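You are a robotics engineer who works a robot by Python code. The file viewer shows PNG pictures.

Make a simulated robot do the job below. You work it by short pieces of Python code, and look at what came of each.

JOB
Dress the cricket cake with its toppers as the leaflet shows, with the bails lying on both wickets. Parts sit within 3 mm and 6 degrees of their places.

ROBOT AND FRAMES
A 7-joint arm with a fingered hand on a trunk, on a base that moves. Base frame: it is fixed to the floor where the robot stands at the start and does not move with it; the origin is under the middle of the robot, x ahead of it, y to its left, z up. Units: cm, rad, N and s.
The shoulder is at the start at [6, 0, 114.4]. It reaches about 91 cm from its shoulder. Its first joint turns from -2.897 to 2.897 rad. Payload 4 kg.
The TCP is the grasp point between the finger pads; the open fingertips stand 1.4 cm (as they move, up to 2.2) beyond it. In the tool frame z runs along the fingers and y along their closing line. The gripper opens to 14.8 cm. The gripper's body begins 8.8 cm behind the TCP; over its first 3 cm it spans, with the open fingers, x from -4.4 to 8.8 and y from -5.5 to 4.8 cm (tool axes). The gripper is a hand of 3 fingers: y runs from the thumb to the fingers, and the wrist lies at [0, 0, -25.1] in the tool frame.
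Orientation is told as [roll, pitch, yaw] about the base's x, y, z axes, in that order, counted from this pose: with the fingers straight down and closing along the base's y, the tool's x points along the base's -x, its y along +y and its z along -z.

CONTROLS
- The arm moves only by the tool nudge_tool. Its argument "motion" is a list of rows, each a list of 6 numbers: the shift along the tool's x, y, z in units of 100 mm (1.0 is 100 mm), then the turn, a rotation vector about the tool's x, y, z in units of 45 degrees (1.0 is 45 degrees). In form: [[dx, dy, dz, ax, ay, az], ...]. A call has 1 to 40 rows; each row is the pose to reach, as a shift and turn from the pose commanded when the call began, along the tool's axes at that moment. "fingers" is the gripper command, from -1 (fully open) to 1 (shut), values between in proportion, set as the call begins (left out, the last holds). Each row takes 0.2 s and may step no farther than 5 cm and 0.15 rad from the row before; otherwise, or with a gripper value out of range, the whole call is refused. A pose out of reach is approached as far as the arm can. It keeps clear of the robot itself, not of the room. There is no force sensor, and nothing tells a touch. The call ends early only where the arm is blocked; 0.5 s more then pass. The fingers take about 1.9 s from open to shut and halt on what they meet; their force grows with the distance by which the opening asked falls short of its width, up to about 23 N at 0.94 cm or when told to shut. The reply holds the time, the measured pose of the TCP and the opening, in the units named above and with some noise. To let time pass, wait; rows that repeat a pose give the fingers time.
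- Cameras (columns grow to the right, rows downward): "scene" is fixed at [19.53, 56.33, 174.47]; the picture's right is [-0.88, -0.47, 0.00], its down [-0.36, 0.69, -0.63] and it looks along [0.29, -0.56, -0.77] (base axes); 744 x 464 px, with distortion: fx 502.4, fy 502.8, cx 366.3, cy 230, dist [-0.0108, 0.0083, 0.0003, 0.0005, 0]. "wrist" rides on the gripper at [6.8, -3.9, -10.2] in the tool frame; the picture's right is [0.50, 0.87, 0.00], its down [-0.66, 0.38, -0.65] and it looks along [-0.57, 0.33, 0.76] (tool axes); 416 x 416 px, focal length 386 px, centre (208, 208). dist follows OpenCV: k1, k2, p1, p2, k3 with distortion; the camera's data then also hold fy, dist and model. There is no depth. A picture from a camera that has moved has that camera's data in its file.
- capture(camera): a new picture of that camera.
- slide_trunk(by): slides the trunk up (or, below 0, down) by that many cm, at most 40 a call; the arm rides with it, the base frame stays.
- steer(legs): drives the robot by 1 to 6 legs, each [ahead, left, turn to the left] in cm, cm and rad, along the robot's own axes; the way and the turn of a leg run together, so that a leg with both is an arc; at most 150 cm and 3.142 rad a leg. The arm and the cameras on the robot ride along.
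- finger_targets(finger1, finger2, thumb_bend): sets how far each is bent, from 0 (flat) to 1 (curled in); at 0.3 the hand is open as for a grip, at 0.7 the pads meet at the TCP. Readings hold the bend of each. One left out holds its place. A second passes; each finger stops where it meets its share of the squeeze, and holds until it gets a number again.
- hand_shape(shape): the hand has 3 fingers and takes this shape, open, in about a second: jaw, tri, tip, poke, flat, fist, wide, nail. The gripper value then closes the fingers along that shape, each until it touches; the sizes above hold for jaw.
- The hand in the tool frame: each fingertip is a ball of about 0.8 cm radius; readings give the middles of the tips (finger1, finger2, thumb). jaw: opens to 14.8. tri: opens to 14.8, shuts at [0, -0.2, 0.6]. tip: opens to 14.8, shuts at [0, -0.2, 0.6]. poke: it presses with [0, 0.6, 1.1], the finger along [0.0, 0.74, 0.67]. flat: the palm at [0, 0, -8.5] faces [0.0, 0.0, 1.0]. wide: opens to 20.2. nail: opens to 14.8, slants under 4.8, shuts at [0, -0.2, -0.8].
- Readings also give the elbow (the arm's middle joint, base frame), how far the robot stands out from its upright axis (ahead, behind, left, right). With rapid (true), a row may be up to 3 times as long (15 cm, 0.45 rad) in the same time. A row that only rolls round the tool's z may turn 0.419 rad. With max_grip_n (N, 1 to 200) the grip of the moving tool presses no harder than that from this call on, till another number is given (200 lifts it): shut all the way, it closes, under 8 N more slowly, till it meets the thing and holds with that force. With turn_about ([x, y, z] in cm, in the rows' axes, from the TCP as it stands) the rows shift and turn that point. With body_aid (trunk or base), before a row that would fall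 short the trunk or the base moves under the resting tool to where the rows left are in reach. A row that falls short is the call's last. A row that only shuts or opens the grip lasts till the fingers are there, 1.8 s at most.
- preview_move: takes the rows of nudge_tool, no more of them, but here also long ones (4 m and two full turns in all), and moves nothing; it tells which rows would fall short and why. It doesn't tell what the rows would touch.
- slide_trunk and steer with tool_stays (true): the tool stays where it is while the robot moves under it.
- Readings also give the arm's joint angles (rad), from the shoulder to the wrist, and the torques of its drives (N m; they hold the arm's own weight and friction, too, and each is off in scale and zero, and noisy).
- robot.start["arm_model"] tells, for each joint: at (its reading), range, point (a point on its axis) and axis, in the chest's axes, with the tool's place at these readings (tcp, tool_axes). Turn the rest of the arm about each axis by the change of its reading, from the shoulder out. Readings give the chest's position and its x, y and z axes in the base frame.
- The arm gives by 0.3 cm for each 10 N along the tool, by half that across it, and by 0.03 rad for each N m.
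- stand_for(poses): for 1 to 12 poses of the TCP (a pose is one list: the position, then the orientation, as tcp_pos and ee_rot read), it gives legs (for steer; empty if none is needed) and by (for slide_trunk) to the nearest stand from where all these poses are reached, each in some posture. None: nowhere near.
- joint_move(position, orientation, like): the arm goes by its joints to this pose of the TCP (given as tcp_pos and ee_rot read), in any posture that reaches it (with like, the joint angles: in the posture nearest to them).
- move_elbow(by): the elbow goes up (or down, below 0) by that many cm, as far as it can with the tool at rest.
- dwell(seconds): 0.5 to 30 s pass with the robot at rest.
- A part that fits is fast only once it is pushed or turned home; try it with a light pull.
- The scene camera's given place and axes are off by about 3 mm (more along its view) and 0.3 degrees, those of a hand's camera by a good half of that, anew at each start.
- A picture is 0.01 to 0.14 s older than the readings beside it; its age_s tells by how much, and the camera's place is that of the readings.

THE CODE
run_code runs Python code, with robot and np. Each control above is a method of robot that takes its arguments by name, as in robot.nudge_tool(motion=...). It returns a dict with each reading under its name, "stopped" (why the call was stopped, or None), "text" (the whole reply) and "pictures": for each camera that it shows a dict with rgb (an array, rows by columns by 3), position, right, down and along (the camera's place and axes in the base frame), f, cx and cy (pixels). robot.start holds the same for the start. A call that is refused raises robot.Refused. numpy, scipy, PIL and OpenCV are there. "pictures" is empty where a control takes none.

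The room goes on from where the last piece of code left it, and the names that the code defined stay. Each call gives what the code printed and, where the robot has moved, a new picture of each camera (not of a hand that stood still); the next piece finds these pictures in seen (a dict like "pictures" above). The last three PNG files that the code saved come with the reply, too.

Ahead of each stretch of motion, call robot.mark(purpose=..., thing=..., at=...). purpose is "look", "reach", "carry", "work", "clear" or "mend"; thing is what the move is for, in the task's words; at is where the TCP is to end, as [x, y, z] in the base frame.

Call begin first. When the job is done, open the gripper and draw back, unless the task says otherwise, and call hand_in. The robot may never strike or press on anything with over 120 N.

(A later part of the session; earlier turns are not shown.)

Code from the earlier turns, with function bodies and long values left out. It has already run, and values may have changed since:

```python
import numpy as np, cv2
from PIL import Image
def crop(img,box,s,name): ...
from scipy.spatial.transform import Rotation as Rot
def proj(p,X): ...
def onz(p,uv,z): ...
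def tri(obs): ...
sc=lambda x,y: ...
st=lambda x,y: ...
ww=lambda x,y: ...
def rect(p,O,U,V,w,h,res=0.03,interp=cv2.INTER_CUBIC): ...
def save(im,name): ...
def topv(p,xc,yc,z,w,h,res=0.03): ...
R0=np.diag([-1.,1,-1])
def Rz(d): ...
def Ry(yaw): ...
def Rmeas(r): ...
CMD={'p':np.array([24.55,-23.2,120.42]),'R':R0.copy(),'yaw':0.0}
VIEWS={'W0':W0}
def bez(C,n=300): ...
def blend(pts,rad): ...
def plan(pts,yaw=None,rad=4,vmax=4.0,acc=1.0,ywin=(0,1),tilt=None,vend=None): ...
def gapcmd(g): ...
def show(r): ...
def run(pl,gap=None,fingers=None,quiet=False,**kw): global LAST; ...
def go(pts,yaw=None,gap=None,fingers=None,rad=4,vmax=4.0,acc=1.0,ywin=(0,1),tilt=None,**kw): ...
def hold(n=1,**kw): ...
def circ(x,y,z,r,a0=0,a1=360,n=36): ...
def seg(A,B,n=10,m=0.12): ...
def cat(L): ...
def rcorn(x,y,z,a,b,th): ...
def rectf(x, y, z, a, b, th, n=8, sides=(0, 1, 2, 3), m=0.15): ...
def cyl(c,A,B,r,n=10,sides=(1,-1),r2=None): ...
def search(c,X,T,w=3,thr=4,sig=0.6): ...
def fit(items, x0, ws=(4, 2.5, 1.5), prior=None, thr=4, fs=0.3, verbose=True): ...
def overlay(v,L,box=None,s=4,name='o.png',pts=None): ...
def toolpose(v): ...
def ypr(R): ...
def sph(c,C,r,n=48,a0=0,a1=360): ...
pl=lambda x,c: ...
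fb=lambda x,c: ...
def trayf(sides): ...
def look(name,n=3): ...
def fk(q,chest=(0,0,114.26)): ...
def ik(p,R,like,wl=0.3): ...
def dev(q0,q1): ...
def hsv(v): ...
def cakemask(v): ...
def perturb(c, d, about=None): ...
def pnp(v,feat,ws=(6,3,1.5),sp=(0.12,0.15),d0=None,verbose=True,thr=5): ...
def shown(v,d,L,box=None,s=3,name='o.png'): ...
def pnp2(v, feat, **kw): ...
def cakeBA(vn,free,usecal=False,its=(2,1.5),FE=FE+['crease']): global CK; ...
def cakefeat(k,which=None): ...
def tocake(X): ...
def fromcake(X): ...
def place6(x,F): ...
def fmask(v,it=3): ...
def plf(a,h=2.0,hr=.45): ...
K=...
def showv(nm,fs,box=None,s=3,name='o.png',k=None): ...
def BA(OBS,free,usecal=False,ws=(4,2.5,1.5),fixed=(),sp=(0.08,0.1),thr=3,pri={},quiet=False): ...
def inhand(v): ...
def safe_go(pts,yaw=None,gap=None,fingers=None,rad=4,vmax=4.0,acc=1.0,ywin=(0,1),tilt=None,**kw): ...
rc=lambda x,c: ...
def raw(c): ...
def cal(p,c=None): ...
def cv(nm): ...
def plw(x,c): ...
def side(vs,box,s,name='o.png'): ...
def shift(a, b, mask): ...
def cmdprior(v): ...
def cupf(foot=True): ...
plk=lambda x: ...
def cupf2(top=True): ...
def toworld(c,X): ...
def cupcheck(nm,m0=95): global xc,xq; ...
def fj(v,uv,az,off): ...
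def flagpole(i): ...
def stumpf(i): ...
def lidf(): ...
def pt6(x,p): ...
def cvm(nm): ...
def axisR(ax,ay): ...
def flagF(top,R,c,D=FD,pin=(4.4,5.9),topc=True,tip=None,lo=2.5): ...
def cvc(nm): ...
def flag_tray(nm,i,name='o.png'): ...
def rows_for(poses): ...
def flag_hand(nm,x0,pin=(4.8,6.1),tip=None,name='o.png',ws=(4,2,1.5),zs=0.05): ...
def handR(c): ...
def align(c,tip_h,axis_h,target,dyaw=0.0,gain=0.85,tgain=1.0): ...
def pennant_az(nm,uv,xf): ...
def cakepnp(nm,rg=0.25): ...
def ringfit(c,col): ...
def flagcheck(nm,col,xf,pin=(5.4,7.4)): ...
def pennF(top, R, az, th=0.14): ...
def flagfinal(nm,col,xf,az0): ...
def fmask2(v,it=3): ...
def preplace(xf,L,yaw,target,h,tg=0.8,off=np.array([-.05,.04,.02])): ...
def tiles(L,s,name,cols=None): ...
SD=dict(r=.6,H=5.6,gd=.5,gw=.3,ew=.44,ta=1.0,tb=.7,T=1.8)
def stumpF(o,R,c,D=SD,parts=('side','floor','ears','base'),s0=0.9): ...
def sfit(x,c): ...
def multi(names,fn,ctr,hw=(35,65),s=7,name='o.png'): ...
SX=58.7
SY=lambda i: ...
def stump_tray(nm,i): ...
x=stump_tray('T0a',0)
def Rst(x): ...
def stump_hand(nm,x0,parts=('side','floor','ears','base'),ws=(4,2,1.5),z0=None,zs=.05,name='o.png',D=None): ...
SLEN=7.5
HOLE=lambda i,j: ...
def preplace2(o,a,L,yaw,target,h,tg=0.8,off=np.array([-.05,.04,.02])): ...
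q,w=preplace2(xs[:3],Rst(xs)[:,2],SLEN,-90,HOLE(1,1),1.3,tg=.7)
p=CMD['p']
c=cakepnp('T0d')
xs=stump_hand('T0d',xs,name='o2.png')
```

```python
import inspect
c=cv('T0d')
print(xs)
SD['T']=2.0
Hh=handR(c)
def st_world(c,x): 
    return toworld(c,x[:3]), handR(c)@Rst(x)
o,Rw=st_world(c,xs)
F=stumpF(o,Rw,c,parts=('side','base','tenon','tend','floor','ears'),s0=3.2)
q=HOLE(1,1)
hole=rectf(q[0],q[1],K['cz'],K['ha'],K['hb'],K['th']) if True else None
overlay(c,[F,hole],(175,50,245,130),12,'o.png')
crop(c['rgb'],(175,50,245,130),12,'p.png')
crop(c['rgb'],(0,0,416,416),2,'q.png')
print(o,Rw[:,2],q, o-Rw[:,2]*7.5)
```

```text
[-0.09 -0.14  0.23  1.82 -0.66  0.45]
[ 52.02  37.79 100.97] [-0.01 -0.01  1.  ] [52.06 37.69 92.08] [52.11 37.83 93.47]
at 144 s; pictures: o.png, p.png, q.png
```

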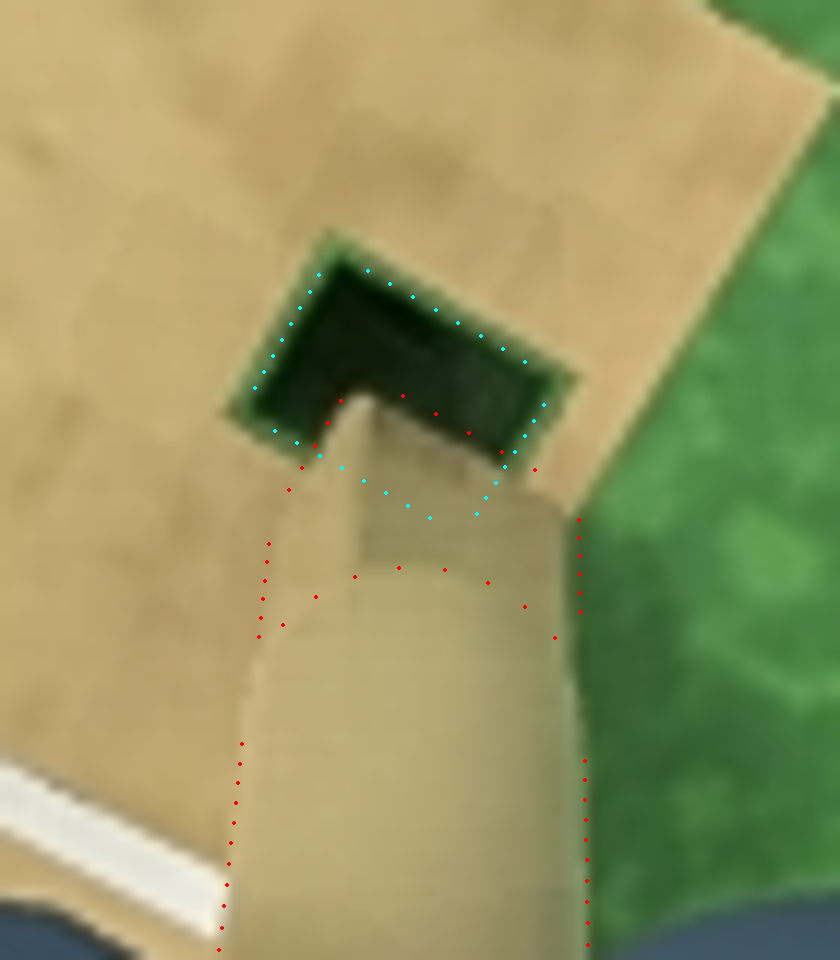

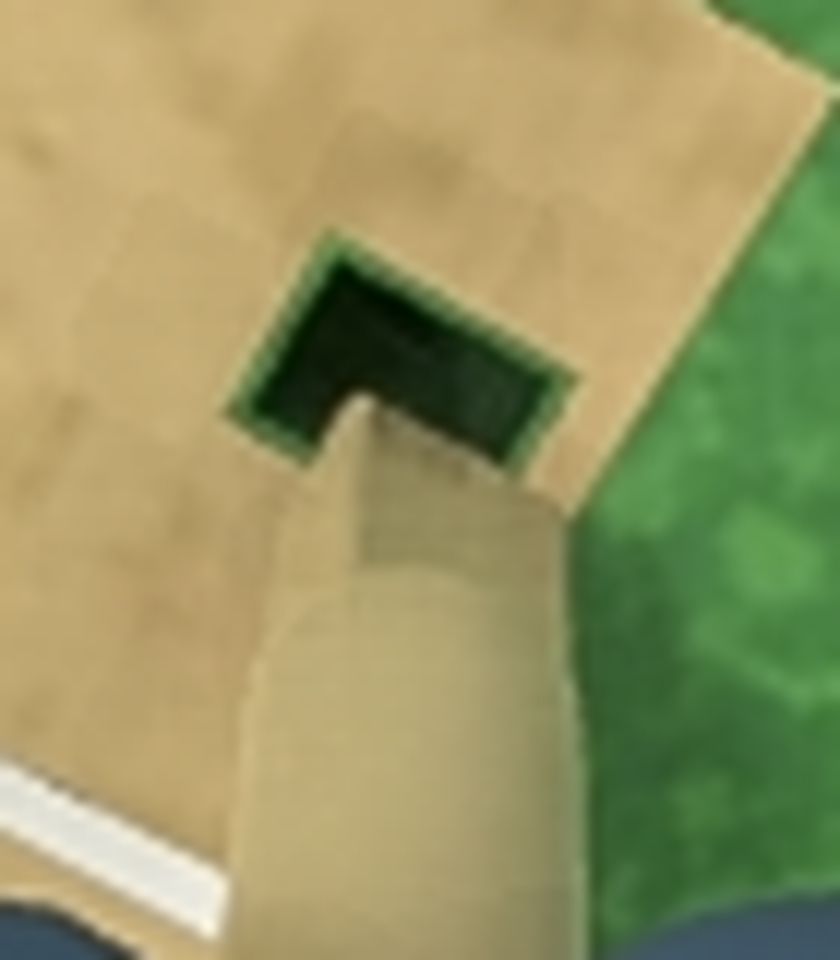

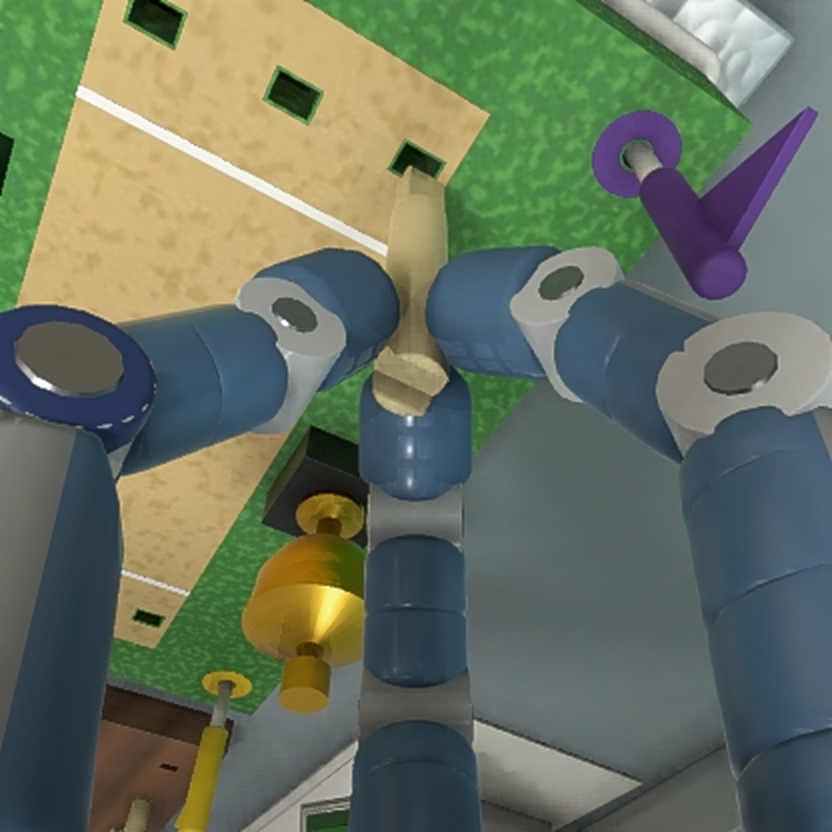

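```python
print([k for k in VIEWS if k.startswith('T0')])
def tenon_near(o,R,c,D):
    cl=R.T@(c['position']-o); C=rcorn(0,0,-D['H']-D['T'],D['ta'],D['tb'],0); i=np.argmin([np.linalg.norm(p[:2]-cl[:2]) for p in C]); up=np.array([0,0,D['T']])
    F=seg(C[i]+up*.15,C[i]+up*.8,7,0); return F[0]@R.T+o,F[1]@R.T
h=cal(inhand(VIEWS['T0d'])); h['done']=True; h['mask']=fmask2(h,2)
for z0 in (0.1,0.2):
    def fn(x,c):
        D=dict(SD,ta=x[6],tb=x[7],T=x[8],r=x[9]); o=np.array(x[:3]); R=Rst(x)
        return cat([stumpF(o,R,c,D,parts=('side','floor','ears','base','tenon','tend'),s0=3.2),tenon_near(o,R,c,D)])
    x=fit([(h,fn)],list(xs[:2])+[z0]+list(xs[3:])+[.95,.65,2.0,.615],ws=(2.5,1.5,1.2),prior=lambda x:[(x[2]-z0)*60,x[5]*.05,(x[6]-x[7]-.3)*20],thr=2.5)
    o,Rw=st_world(c,x); print(np.round(o-Rw[:,2]*(5.5+x[8])-[*q[:2],K['cz']],3))
overlay(h,[fn(x,h)],(165,55,255,215),7,'o.png')
```

```text
['T0a', 'T0c', 'T0d']
  fit [0.006, -0.088, 0.1, 1.611, -0.414, -2.189, 0.946, 0.645, 1.951, 0.626] n 92 med|r| 0.15 inl 0.89
[0.07 0.09 1.31]
  fit [-0.062, -0.123, 0.2, 1.708, -0.649, -1.941, 0.941, 0.64, 1.954, 0.62] n 89 med|r| 0.13 inl 0.89
[0.05 0.12 1.41]
at 144 s; pictures: o.png
```

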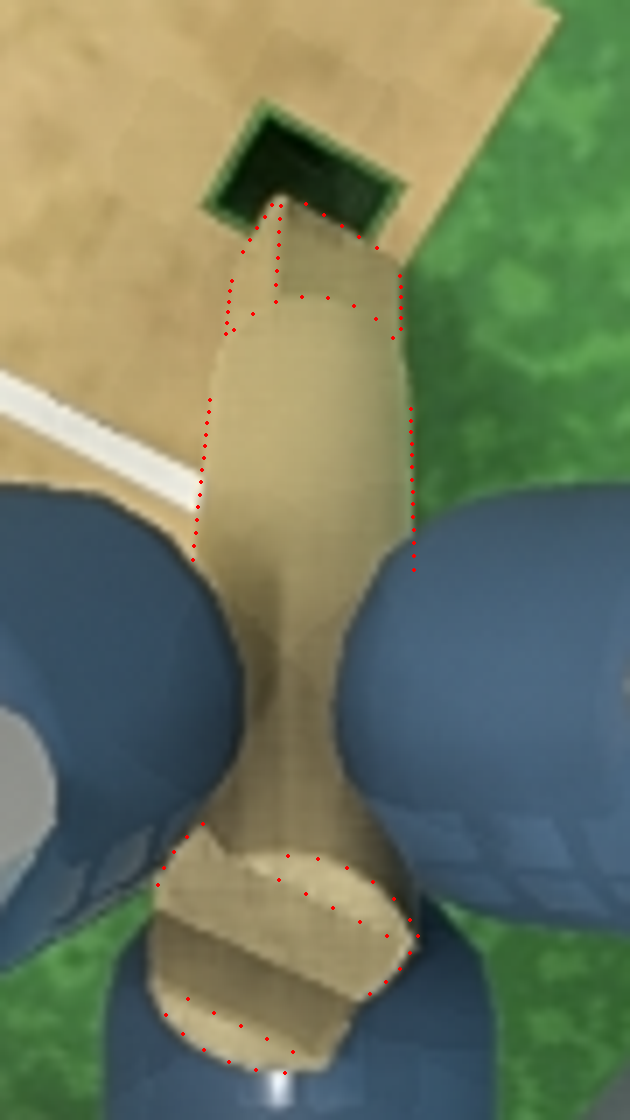

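```python
SD.update(ta=.945,tb=.645,T=1.95,r=.62); SLEN=7.45
def stump_hand2(nm,x0,z0=None,zs=.02,ws=(3,2,1.3),parts=('side','floor','ears','base','tenon','tend'),name='o.png'):
    h=cal(inhand(VIEWS[nm])); h['done']=True; h['mask']=fmask2(h,2); z0=x0[2] if z0 is None else z0
    def fn(x,c):
        o=np.array(x[:3]); R=Rst(x); L=[stumpF(o,R,c,SD,parts=parts,s0=3.2)]
        if 'tenon' in parts: L.append(tenon_near(o,R,c,SD))
        return cat(L)
    x=fit([(h,fn)],x0,ws=ws,prior=lambda x:[(x[2]-z0)/zs*.6,x[5]*.05],thr=2.5)
    overlay(h,[fn(x,h)],(165,55,255,215),6,name); return x
xs=stump_hand2('T0d',[-.03,-.105,.15,1.66,-.53,-2],z0=.15)
def st_tip(x): a=Rst(x)[:,2]; return np.array(x[:3])-a*SLEN,a
tip,a=st_tip(xs)
p,yaw,tilt=align(c,tip,a,[q[0],q[1],K['cz']+.35],dyaw=1.0,gain=0.9,tgain=0.0)
print(p,yaw,np.degrees(tilt))
robot.mark(purpose='carry',thing='stump',at=[float(v) for v in (p[0],p[1],97.4)])
r=safe_go([p],yaw=yaw,tilt=tilt)
v=look('T0e'); c=cakepnp('T0e')
def st_show(nm,x,q,box=(175,50,245,130),s=10):
    c=cv(nm); o,Rw=st_world(c,x); tipw=o-Rw[:,2]*SLEN
    print('  tenon end - hole',np.round(tipw-[q[0],q[1],K['cz']],3),'lean',np.round(np.degrees([Rw[0,2],Rw[1,2]]),2),'yaw',round(np.degrees(np.arctan2(Rw[1,0],Rw[0,0])),2))
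    F=stumpF(o,Rw,c,parts=('side','base','tenon','tend'),s0=3.2)
    a=overlay(c,[F,rectf(q[0],q[1],K['cz'],K['ha'],K['hb'],K['th'])],box,s,None); b=overlay(c,[],box,s,None)
    im=Image.new('RGB',(a.width*2,a.height)); im.paste(a,(0,0)); im.paste(b,(a.width,0)); im.save('p.png')
xs=stump_hand2('T0e',xs,z0=.15); st_show('T0e',xs,q)
```

```text
fit [-0.03, -0.109, 0.153, 1.68, -0.526, -2.072] n 92 med|r| 0.18 inl 0.9
  tip [ 3.46 11.11  1.36] err [-0.06 -0.11 -1.01] lean [-0.  0.  0.] dyaw 1.0
[52.1  37.56 99.69] -89.0 [1.04 0.99 0.  ]
t 144.9 stop None tcp [52.18, 37.59, 99.61] cmd [52.1  37.56 99.69] rot [ -0.9   1.  -89.1] gap 1.0 
  tips [[0.98, 0.44, 0.46], [-0.9, 0.5, 0.48], [-0.02, -1.27, 0.5]] bend [0.69, 0.69, 0.67] 
  q [-1.096, 1.047, -0.93, 1.075, 0.813, 1.363, 0.269] tau [0.42, -15.87, -4.62, -3.45, 0.07, 0.16, 0.08] chest [-0.05, 0.02, 114.39]
T0e tool [51.967, 37.669, 99.639] [-0.94, 1.02, -89.07] spread [0. 0. 0.]
  pnp [0.054, 0.005, 0.124, 0.052, 0.089, 0.005] n 181 med 0.15 inl 0.88
  tool [52.02 37.67 99.76] minus cmd [-0.08  0.11  0.07]
  fit [-0.033, -0.115, 0.154, 1.705, -0.475, 0.008] n 93 med|r| 0.21 inl 0.86
  tenon end - hole [-0.06  0.1   0.39] lean [-0.66 -0.61] yaw 0.94
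at 145 s; pictures: scene, wrist, o.png, p.png
```

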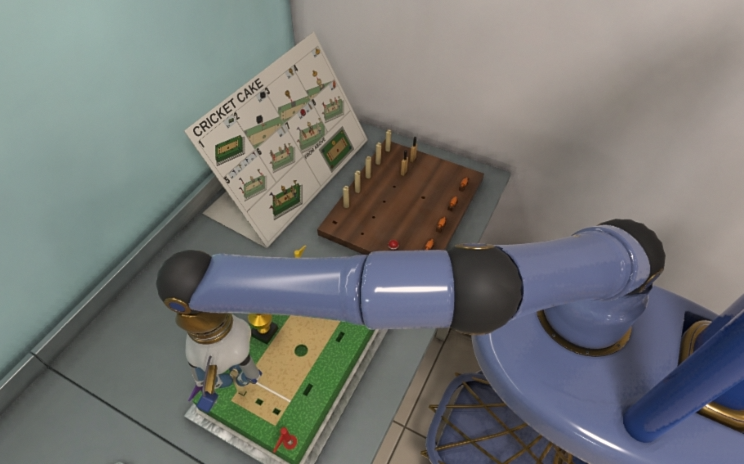

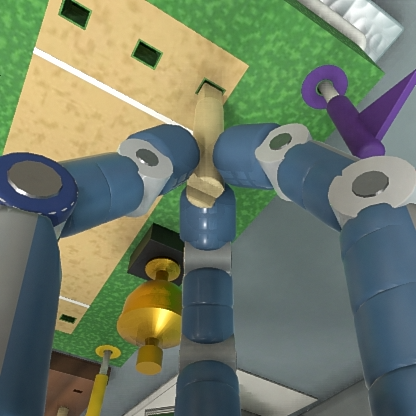

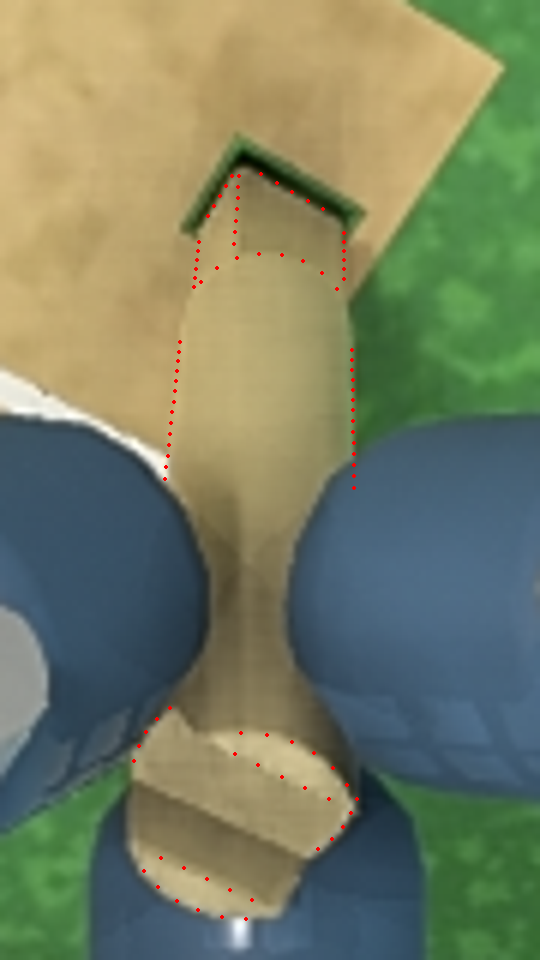

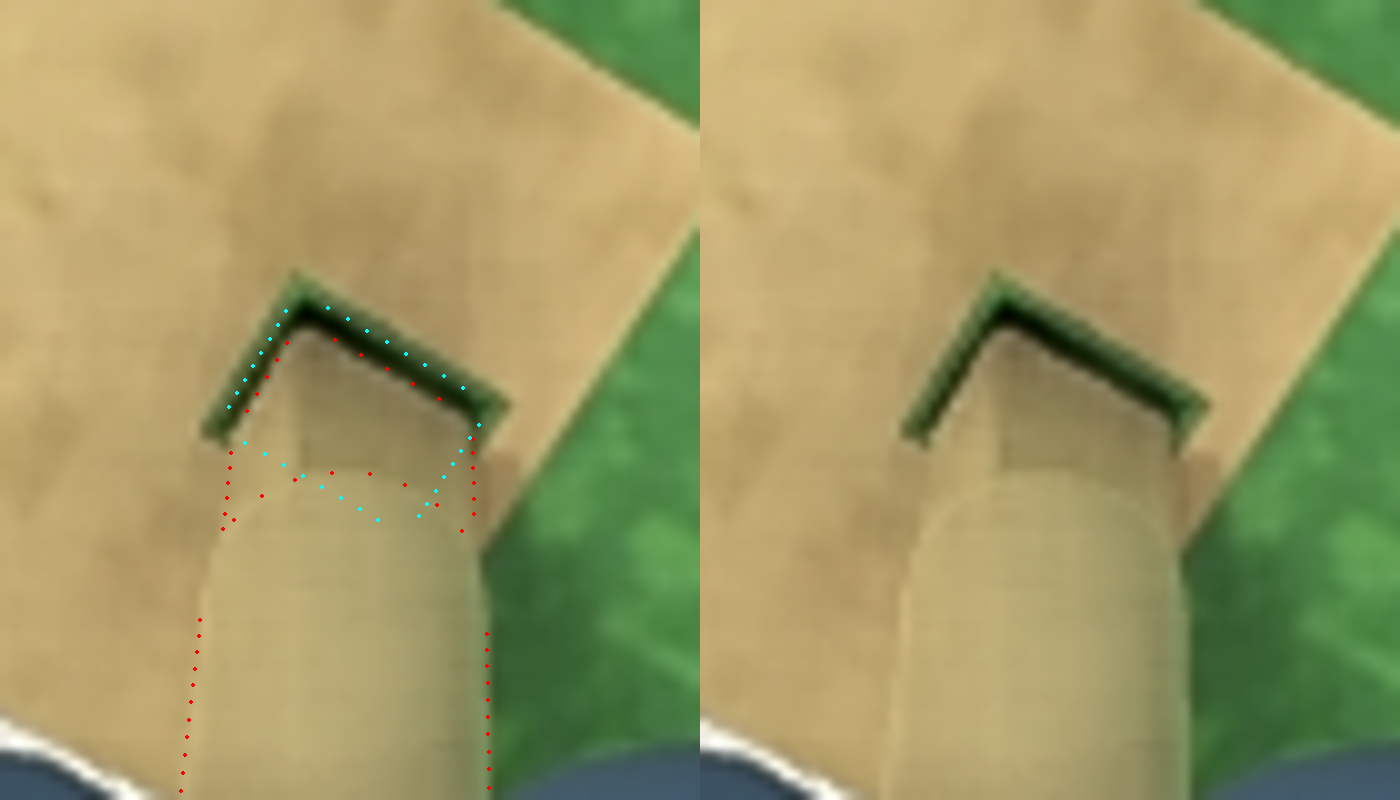

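```python
def rows_to(ps,yaw=None,tilt=None,**kw):
    yaw=CMD['yaw'] if yaw is None else yaw; tilt=CMD['tilt'] if tilt is None else tilt
    R=Rot.from_rotvec(tilt).as_matrix()@Rz(yaw)@R0
    return run([(np.array(p,float),R,yaw,tilt) for p in ps],**kw)
Rchk=Rot.from_rotvec(CMD['tilt']).as_matrix()@Rz(CMD['yaw'])@R0
print(np.abs(Rchk-CMD['R']).max())
p0=CMD['p'].copy(); d=np.array([.05,-.10,0])
r=rows_to([p0+d+[0,0,-.1],p0+d+[0,0,-.25],p0+d+[0,0,-.5],p0+d+[0,0,-.8]])
v=look('T0f'); c=cakepnp('T0f')
xs2=stump_hand2('T0f',xs,z0=.15,parts=('side','floor','ears','base','tenon')); st_show('T0f',xs2,q)
```

```text
0.0
t 145.9 stop None tcp [52.2, 37.36, 98.87] cmd [52.15 37.46 98.89] rot [ -0.9   0.9 -89.3] gap 1.01 
  tips [[0.98, 0.44, 0.46], [-0.9, 0.5, 0.48], [-0.02, -1.27, 0.5]] bend [0.69, 0.69, 0.67] 
  q [-1.093, 1.054, -0.923, 1.086, 0.815, 1.346, 0.262] tau [0.09, -16.18, -4.75, -3.24, 0.0, 0.12, 0.04] chest [-0.04, 0.02, 114.39]
T0f tool [52.141, 37.483, 98.808] [-1.02, 1.16, -89.09] spread [0. 0. 0.]
  pnp [-0.02, 0.022, 0.183, -0.051, 0.053, 0.01] n 171 med 0.17 inl 0.9
  tool [52.12 37.51 98.99] minus cmd [-0.03  0.05  0.1 ]
  fit [-0.019, -0.112, 0.151, 1.477, 0.32, 2.208] n 81 med|r| 0.17 inl 0.85
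  tenon end - hole [ 0.    0.02 -0.38] lean [-0.38 -1.43] yaw 3.11
at 146 s; pictures: scene, wrist, o.png, p.png
```

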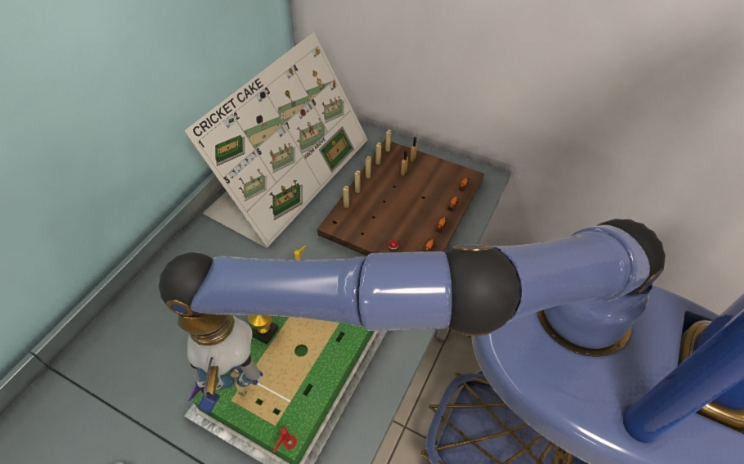

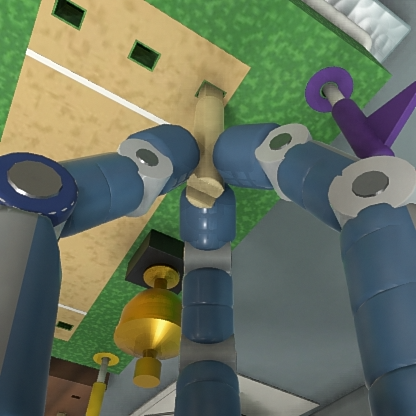

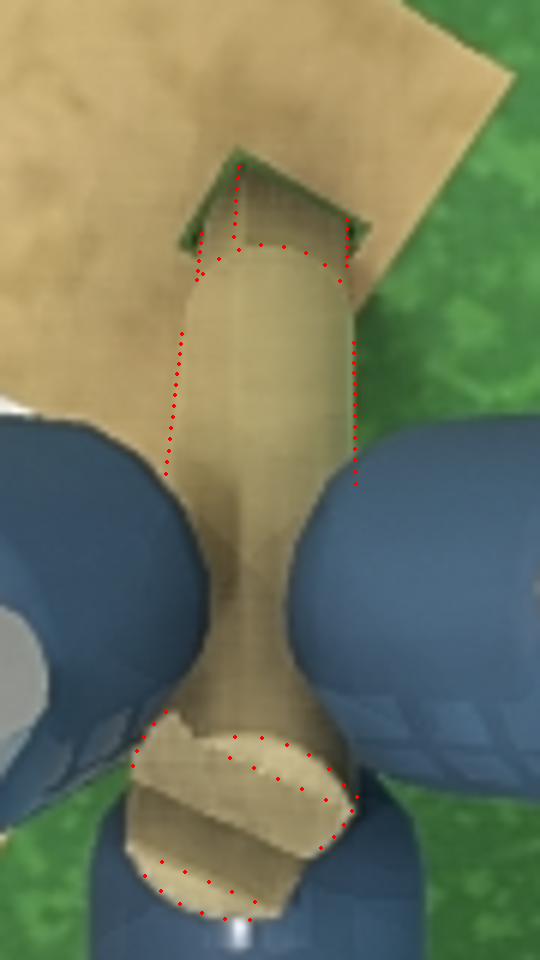

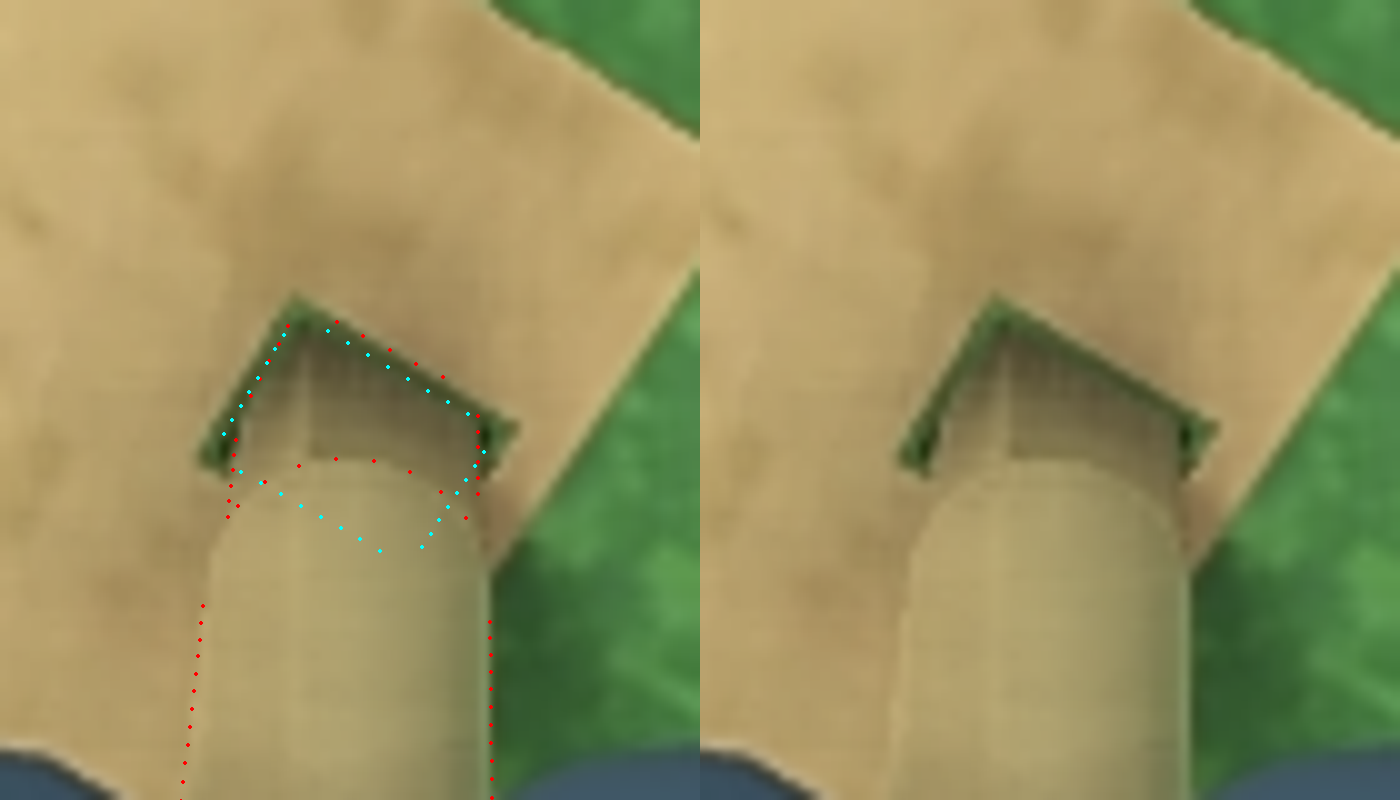

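```python
p0=CMD['p'].copy(); d=np.array([.03,.13,0])
robot.mark(purpose='work',thing='stump',at=[float(v) for v in p0+d+[0,0,-1.8]])
r=rows_to([p0+d*.4+[0,0,-.4],p0+d*.8+[0,0,-.9],p0+d+[0,0,-1.35],p0+d+[0,0,-1.62],p0+d+[0,0,-1.8]])
v=look('T0g'); c=cakepnp('T0g')
xs3=stump_hand2('T0g',xs2,z0=.15,zs=.1,parts=('side','floor','ears','base')); st_show('T0g',xs3,q)
```

```text
t 147.2 stop None tcp [52.18, 37.61, 97.52] cmd [52.18 37.59 97.09] rot [ -0.8   1.1 -89.2] gap 1.15 
  tips [[0.98, 0.44, 0.46], [-0.9, 0.5, 0.48], [-0.02, -1.27, 0.5]] bend [0.69, 0.69, 0.67] 
  q [-1.093, 1.073, -0.908, 1.096, 0.822, 1.314, 0.258] tau [-0.01, -12.57, -2.8, -1.39, 0.0, 0.1, 0.07] chest [-0.1, -0.02, 114.41]
T0g tool [51.984, 37.734, 97.322] [-0.79, 1.16, -89.25] spread [0. 0. 0.]
  pnp [0.146, -0.079, 0.157, -0.004, 0.08, 0.162] n 167 med 0.16 inl 0.89
  tool [52.13 37.66 97.48] minus cmd [-0.05  0.06  0.39]
  fit [-0.073, -0.121, 0.288, 1.262, -1.035, 1.198] n 61 med|r| 0.16 inl 0.92
  tenon end - hole [ 0.01  0.05 -1.76] lean [-0.38 -0.13] yaw 2.13
at 147 s; pictures: scene, wrist, o.png, p.png
```

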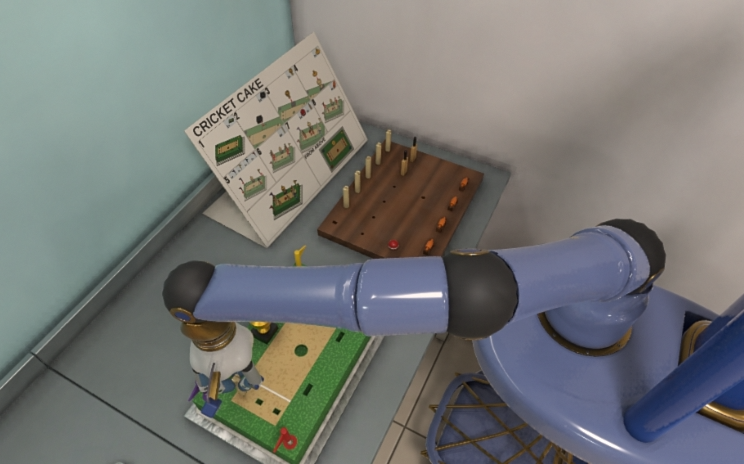

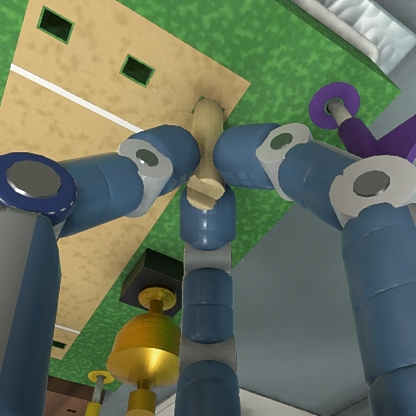

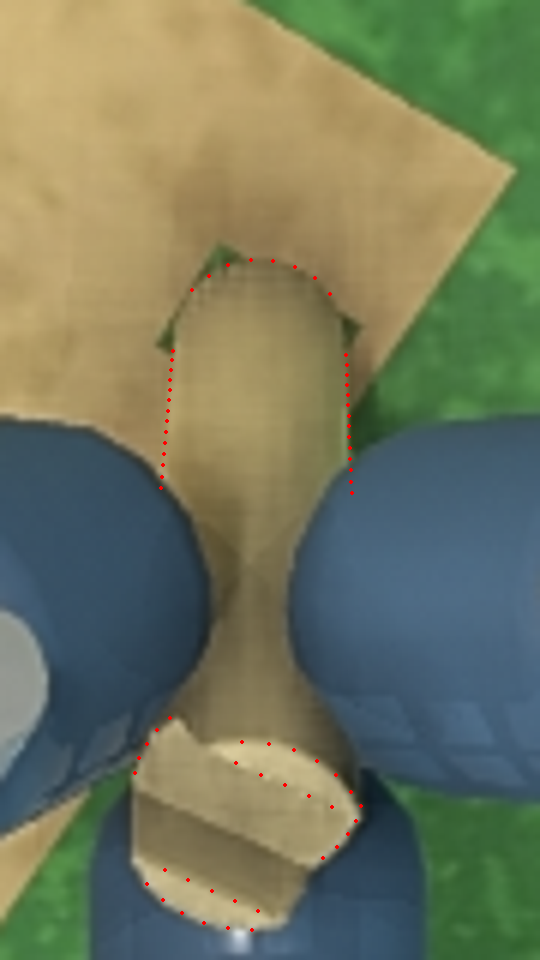

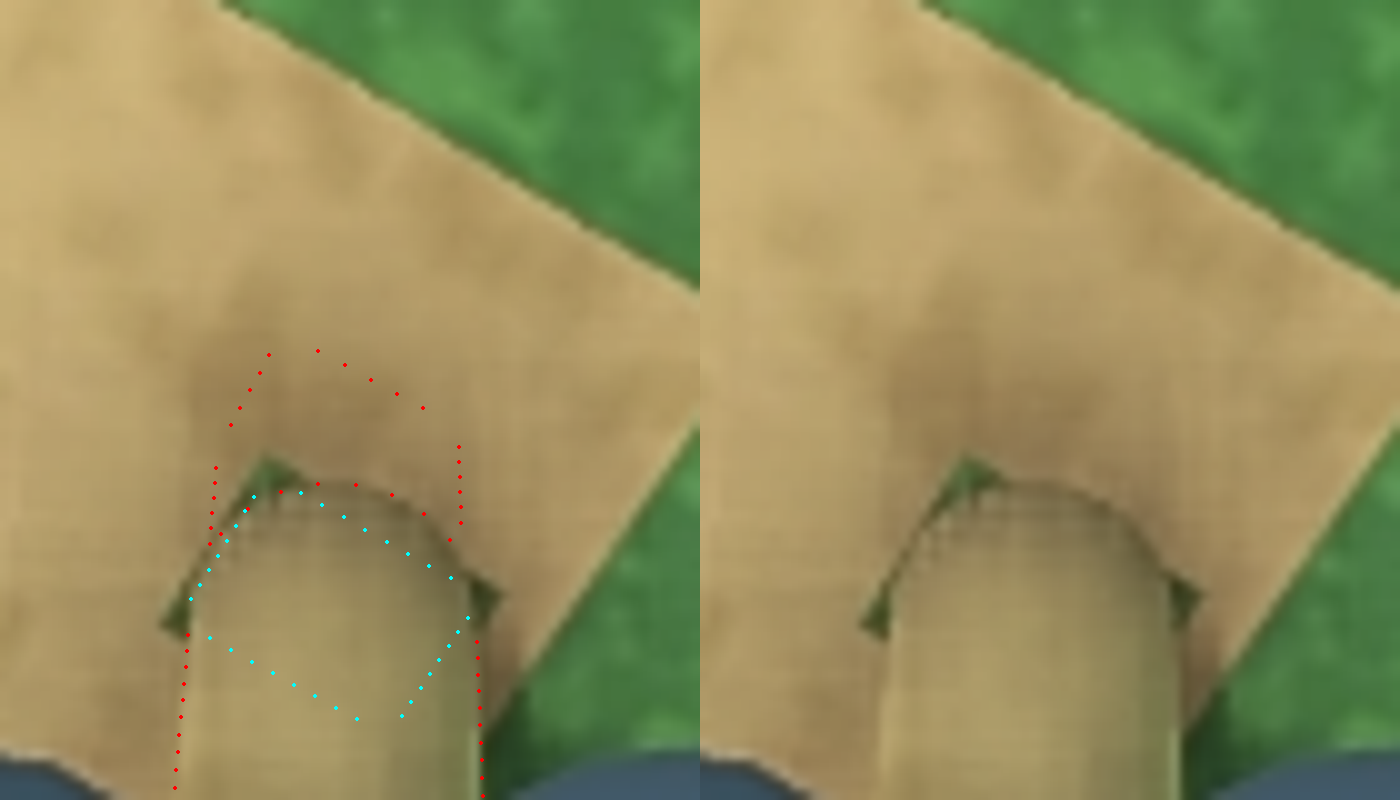

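```python
p1=CMD['p'].copy()
robot.mark(purpose='work',thing='stump',at=[float(v) for v in p1+[0,0,.62]])
r=rows_to([p1+[0,0,.3],p1+[0,0,.62]])
v=look('T0h'); c=cakepnp('T0h')
SD.update(H=5.7,T=2.0,ta=.955,tb=.655); SLEN=7.7
xs4=stump_hand2('T0h',xs3,z0=.2,zs=.1,parts=('side','floor','ears','base')); st_show('T0h',xs4,q)
xs3=stump_hand2('T0g',xs3,z0=.2,zs=.1,parts=('side','floor','ears','base'),name='q.png'); o,Rw=st_world(cv('T0g'),xs3); print(o,o-Rw[:,2]*5.7)
```

```text
t 148.1 stop None tcp [52.24, 37.59, 97.62] cmd [52.18 37.59 97.71] rot [ -1.    1.  -89.3] gap 1.22 
  tips [[0.98, 0.44, 0.46], [-0.9, 0.5, 0.48], [-0.02, -1.27, 0.5]] bend [0.69, 0.69, 0.66] 
  q [-1.091, 1.068, -0.908, 1.093, 0.817, 1.321, 0.262] tau [0.22, -16.57, -4.95, -3.18, -0.02, 0.21, 0.12] chest [-0.05, 0.03, 114.39]
T0h tool [52.151, 37.712, 97.689] [-0.95, 1.1, -89.11] spread [0. 0. 0.]
  pnp [-0.051, -0.039, 0.046, -0.035, 0.037, 0.04] n 170 med 0.16 inl 0.89
  tool [52.1  37.67 97.73] minus cmd [-0.08  0.08  0.02]
  fit [-0.042, -0.111, 0.209, 1.329, -1.007, 0.519] n 62 med|r| 0.15 inl 0.94
  tenon end - hole [-0.02  0.03 -1.83] lean [-0.34 -0.06] yaw 1.46
  fit [-0.066, -0.12, 0.287, 1.671, -1.708, 1.708] n 60 med|r| 0.16 inl 0.93
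[52.01 37.71 97.77] [52.09 37.66 92.07]
at 148 s; pictures: scene, wrist, o.png, p.png, q.png
```

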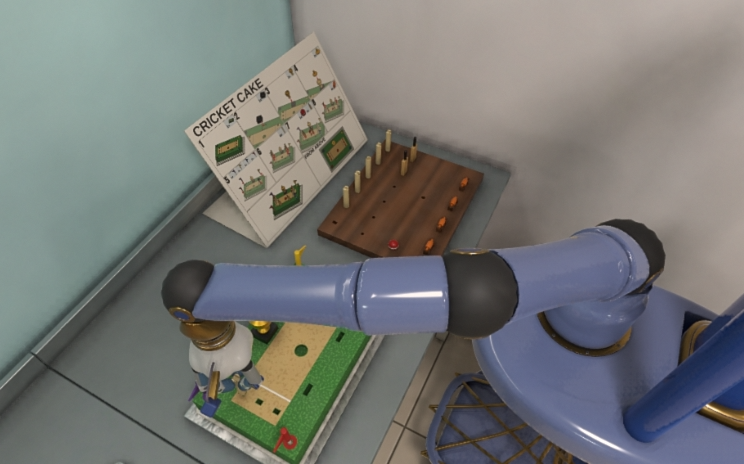

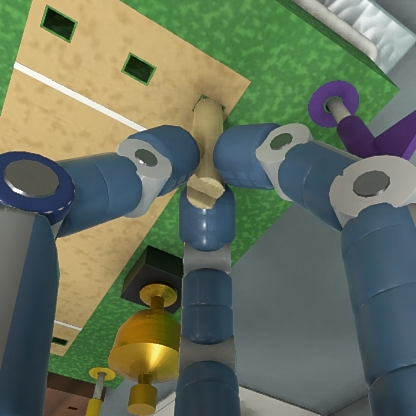

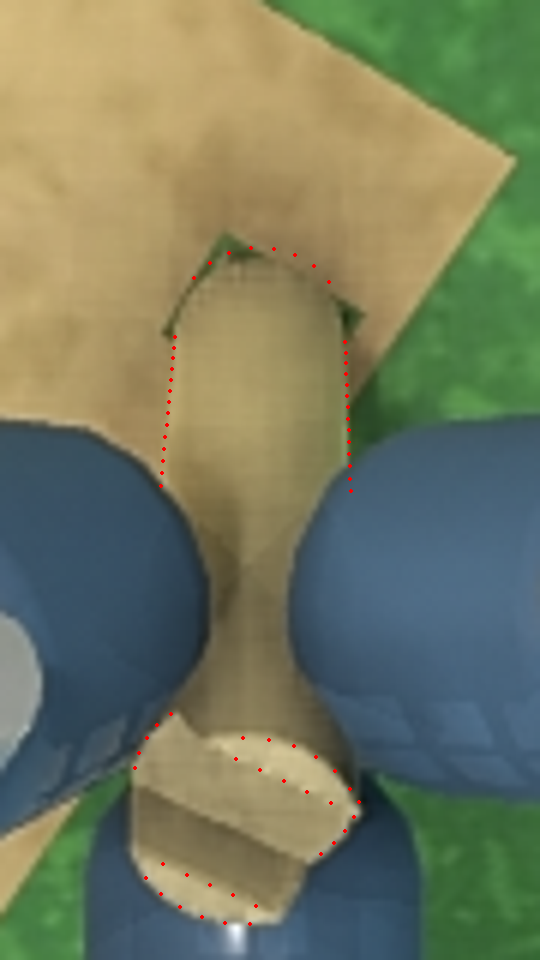

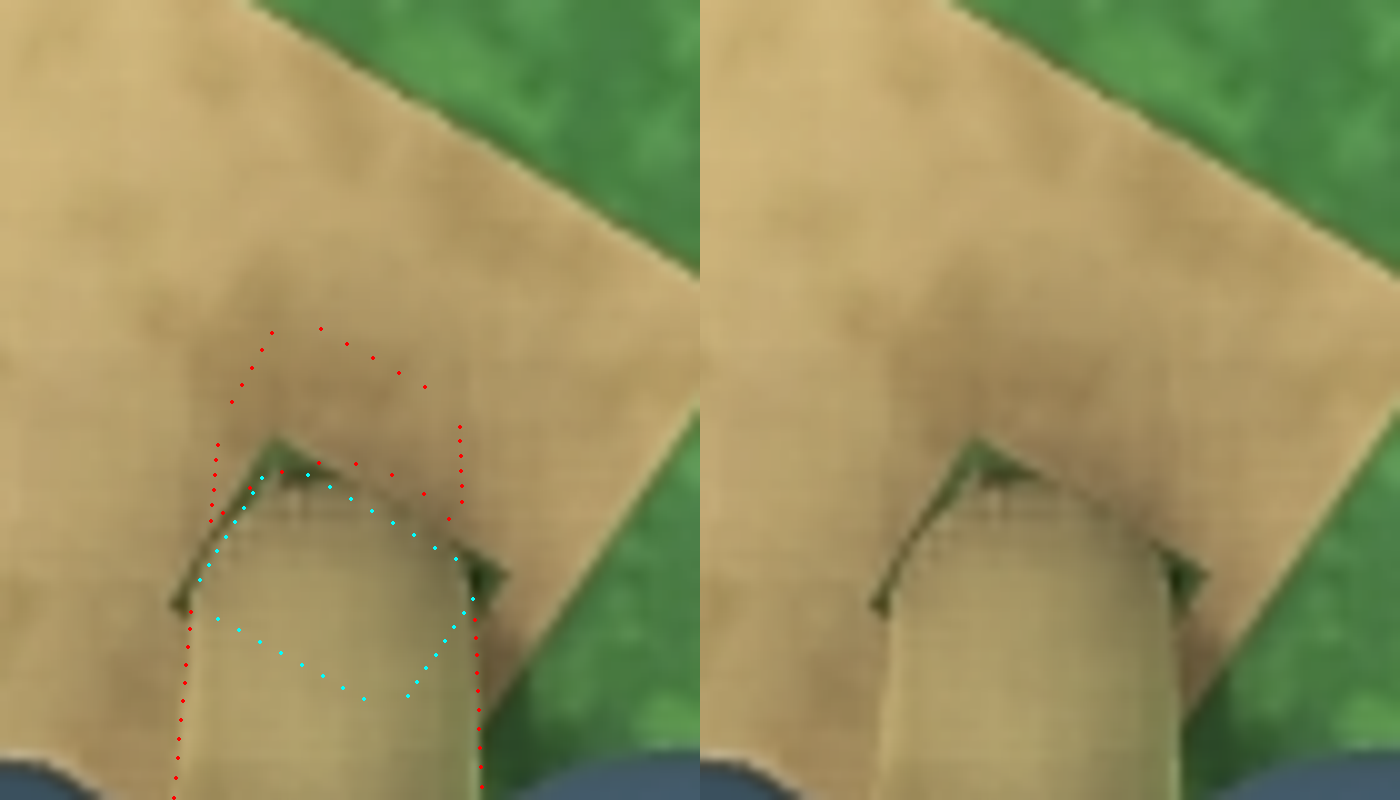

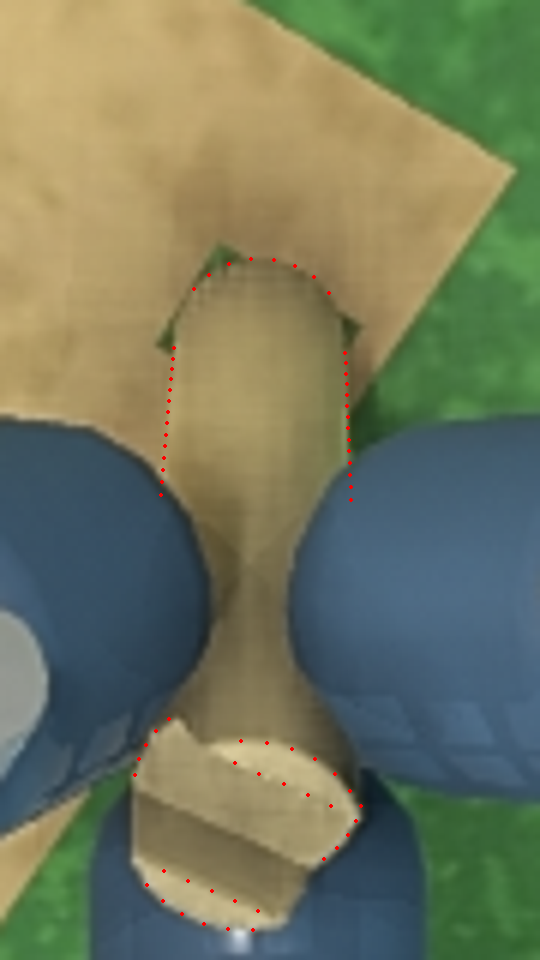

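```python
robot.mark(purpose='work',thing='stump',at=[float(v) for v in p1+[0,0,.2]])
r=rows_to([p1+[0,0,.35],p1+[0,0,.2]])
def stump_next(i,nm,via=[],zc=103.0):
    p=CMD['p'].copy()
    robot.mark(purpose='clear',thing='stump',at=[float(p[0]),float(p[1]),zc])
    hold(1,gap=2.6)
    t=[SX+.05,SY(i)-.04,96.8]
    robot.mark(purpose='reach',thing='stump',at=[t[0],t[1],93.85])
    safe_go([[p[0],p[1],zc]]+via+[[t[0],t[1]+1.5,102.0],t],yaw=-90,tilt=np.zeros(3),rad=3.0)
    look(nm); return stump_tray(nm,i)
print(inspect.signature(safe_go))
look('T0i'); c=cakepnp('T0i'); xs5=stump_hand2('T0i',xs4,z0=.2,zs=.1,parts=('side','floor','ears','base')); st_show('T0i',xs5,q)
```

```text
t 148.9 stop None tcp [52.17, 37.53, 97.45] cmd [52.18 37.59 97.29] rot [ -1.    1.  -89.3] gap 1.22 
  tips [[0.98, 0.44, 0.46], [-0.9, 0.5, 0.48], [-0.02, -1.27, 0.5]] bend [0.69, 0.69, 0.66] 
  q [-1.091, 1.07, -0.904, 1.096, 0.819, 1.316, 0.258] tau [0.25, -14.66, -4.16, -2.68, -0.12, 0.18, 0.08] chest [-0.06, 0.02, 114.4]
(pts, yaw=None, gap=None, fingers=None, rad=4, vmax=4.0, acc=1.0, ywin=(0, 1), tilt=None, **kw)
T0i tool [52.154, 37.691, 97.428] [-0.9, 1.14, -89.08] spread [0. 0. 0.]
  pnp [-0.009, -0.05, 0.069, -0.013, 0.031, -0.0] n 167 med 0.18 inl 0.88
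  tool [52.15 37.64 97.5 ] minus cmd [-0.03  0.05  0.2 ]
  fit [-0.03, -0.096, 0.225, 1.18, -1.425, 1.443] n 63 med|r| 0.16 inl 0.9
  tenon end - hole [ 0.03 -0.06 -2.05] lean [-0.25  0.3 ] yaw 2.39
at 149 s; pictures: scene, wrist, o.png, p.png
```

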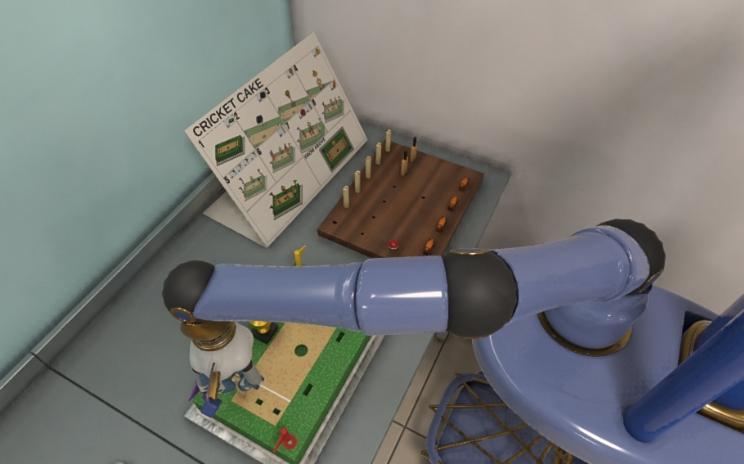

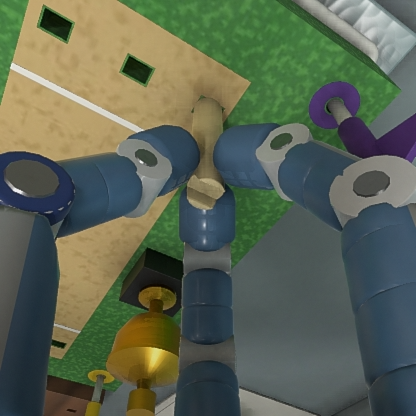

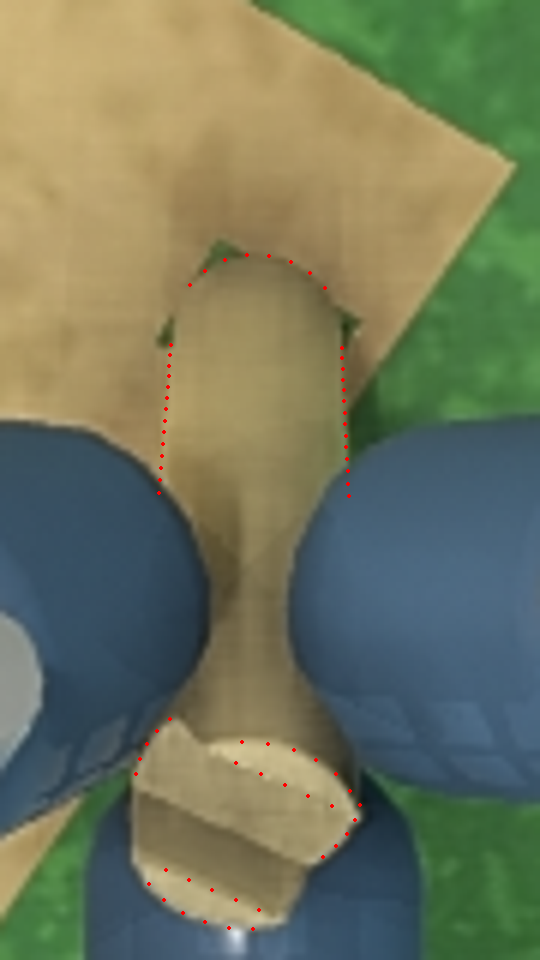

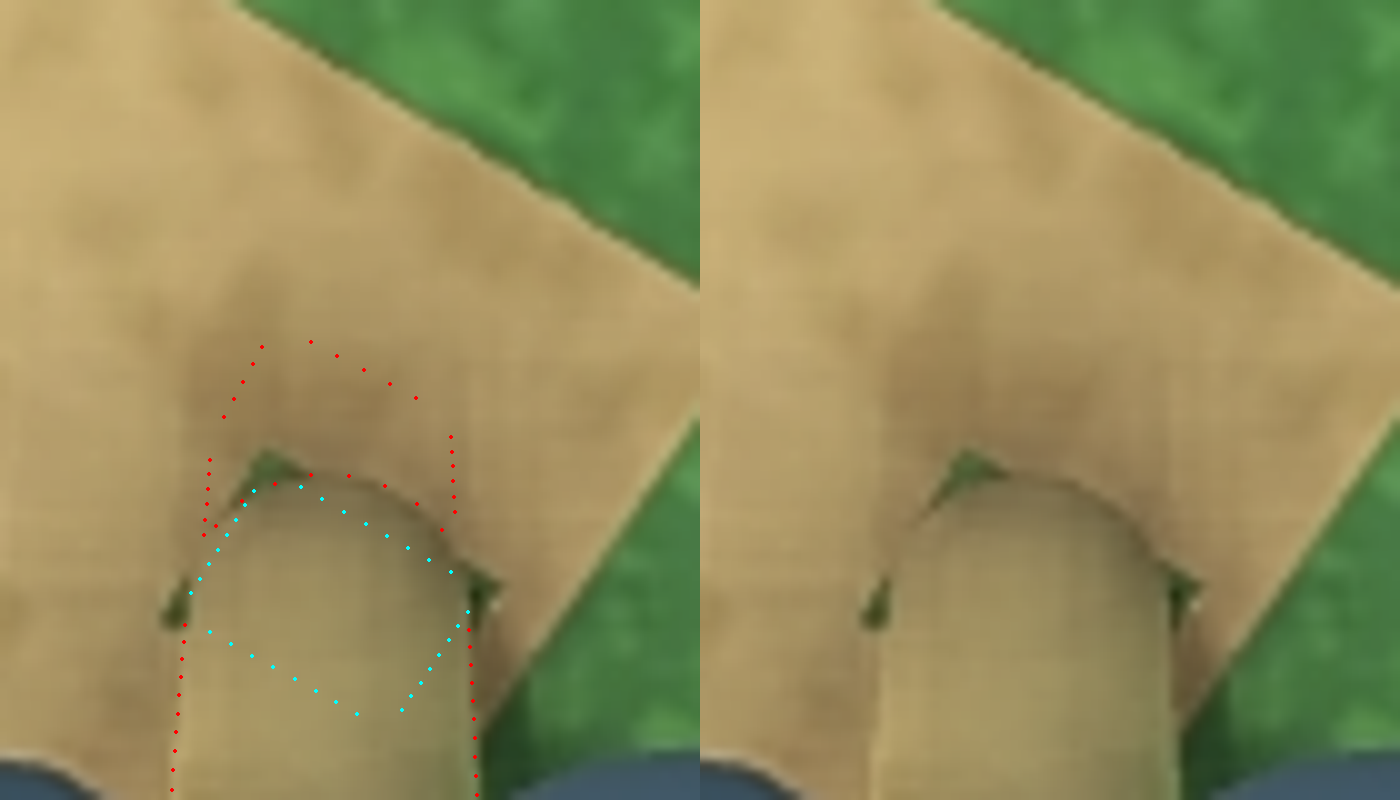

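```python
def stump_next(i,nm,via=[],zc=103.0):
    p=CMD['p'].copy()
    robot.mark(purpose='clear',thing='stump',at=[float(p[0]),float(p[1]),zc])
    hold(1,gap=2.6); look(nm+'_rel',n=2)
    t=[SX+.05,SY(i)-.04,96.8]
    robot.mark(purpose='reach',thing='stump',at=[t[0],t[1],93.85])
    safe_go([[p[0],p[1],zc]]+via+[[t[0],t[1]+1.5,102.0],t],yaw=-90,tilt=np.zeros(3),rad=3.0)
    look(nm); return stump_tray(nm,i)
x=stump_next(1,'T1a')
crop(VIEWS['T1a_rel']['rgb'],(130,60,290,240),5,'p.png')
```

```text
t 150.1 stop None tcp [52.3, 37.51, 97.17] cmd [52.18 37.59 97.29] rot [ -1.    1.  -89.3] gap 2.57 
  tips [[1.83, 1.04, 0.6], [-1.78, 1.0, 0.58], [-0.04, -2.13, 0.68]] bend [0.63, 0.63, 0.63] 
  q [-1.091, 1.072, -0.904, 1.096, 0.819, 1.314, 0.258] tau [-0.06, -16.52, -4.94, -3.02, 0.08, 0.11, 0.06] chest [-0.05, 0.02, 114.39]
T1a_rel tool [52.096, 37.644, 97.272] [-0.87, 1.03, -89.2] spread [0. 0. 0.]
t 154.1 stop None tcp [58.66, -9.74, 96.77] cmd [58.75 -9.79 96.8 ] rot [  0.    0.2 -89.8] gap 2.54 
  tips [[1.83, 1.04, 0.6], [-1.78, 1.0, 0.58], [-0.04, -2.13, 0.68]] bend [0.63, 0.63, 0.63] 
  q [-0.375, 0.935, -0.937, 1.454, 0.791, 1.159, -0.695] tau [-0.49, -14.75, -5.65, -2.65, -0.08, 0.06, 0.1] chest [-0.05, 0.01, 114.43]
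T1a tool [58.693, -9.632, 96.736] [-0.16, 0.2, -89.73] spread [0. 0. 0.]
  fit [58.767, -9.758, -0.3, -0.925, -0.517] n 70 med|r| 0.12 inl 0.91
at 154 s; pictures: scene, wrist, o.png, p.png
```

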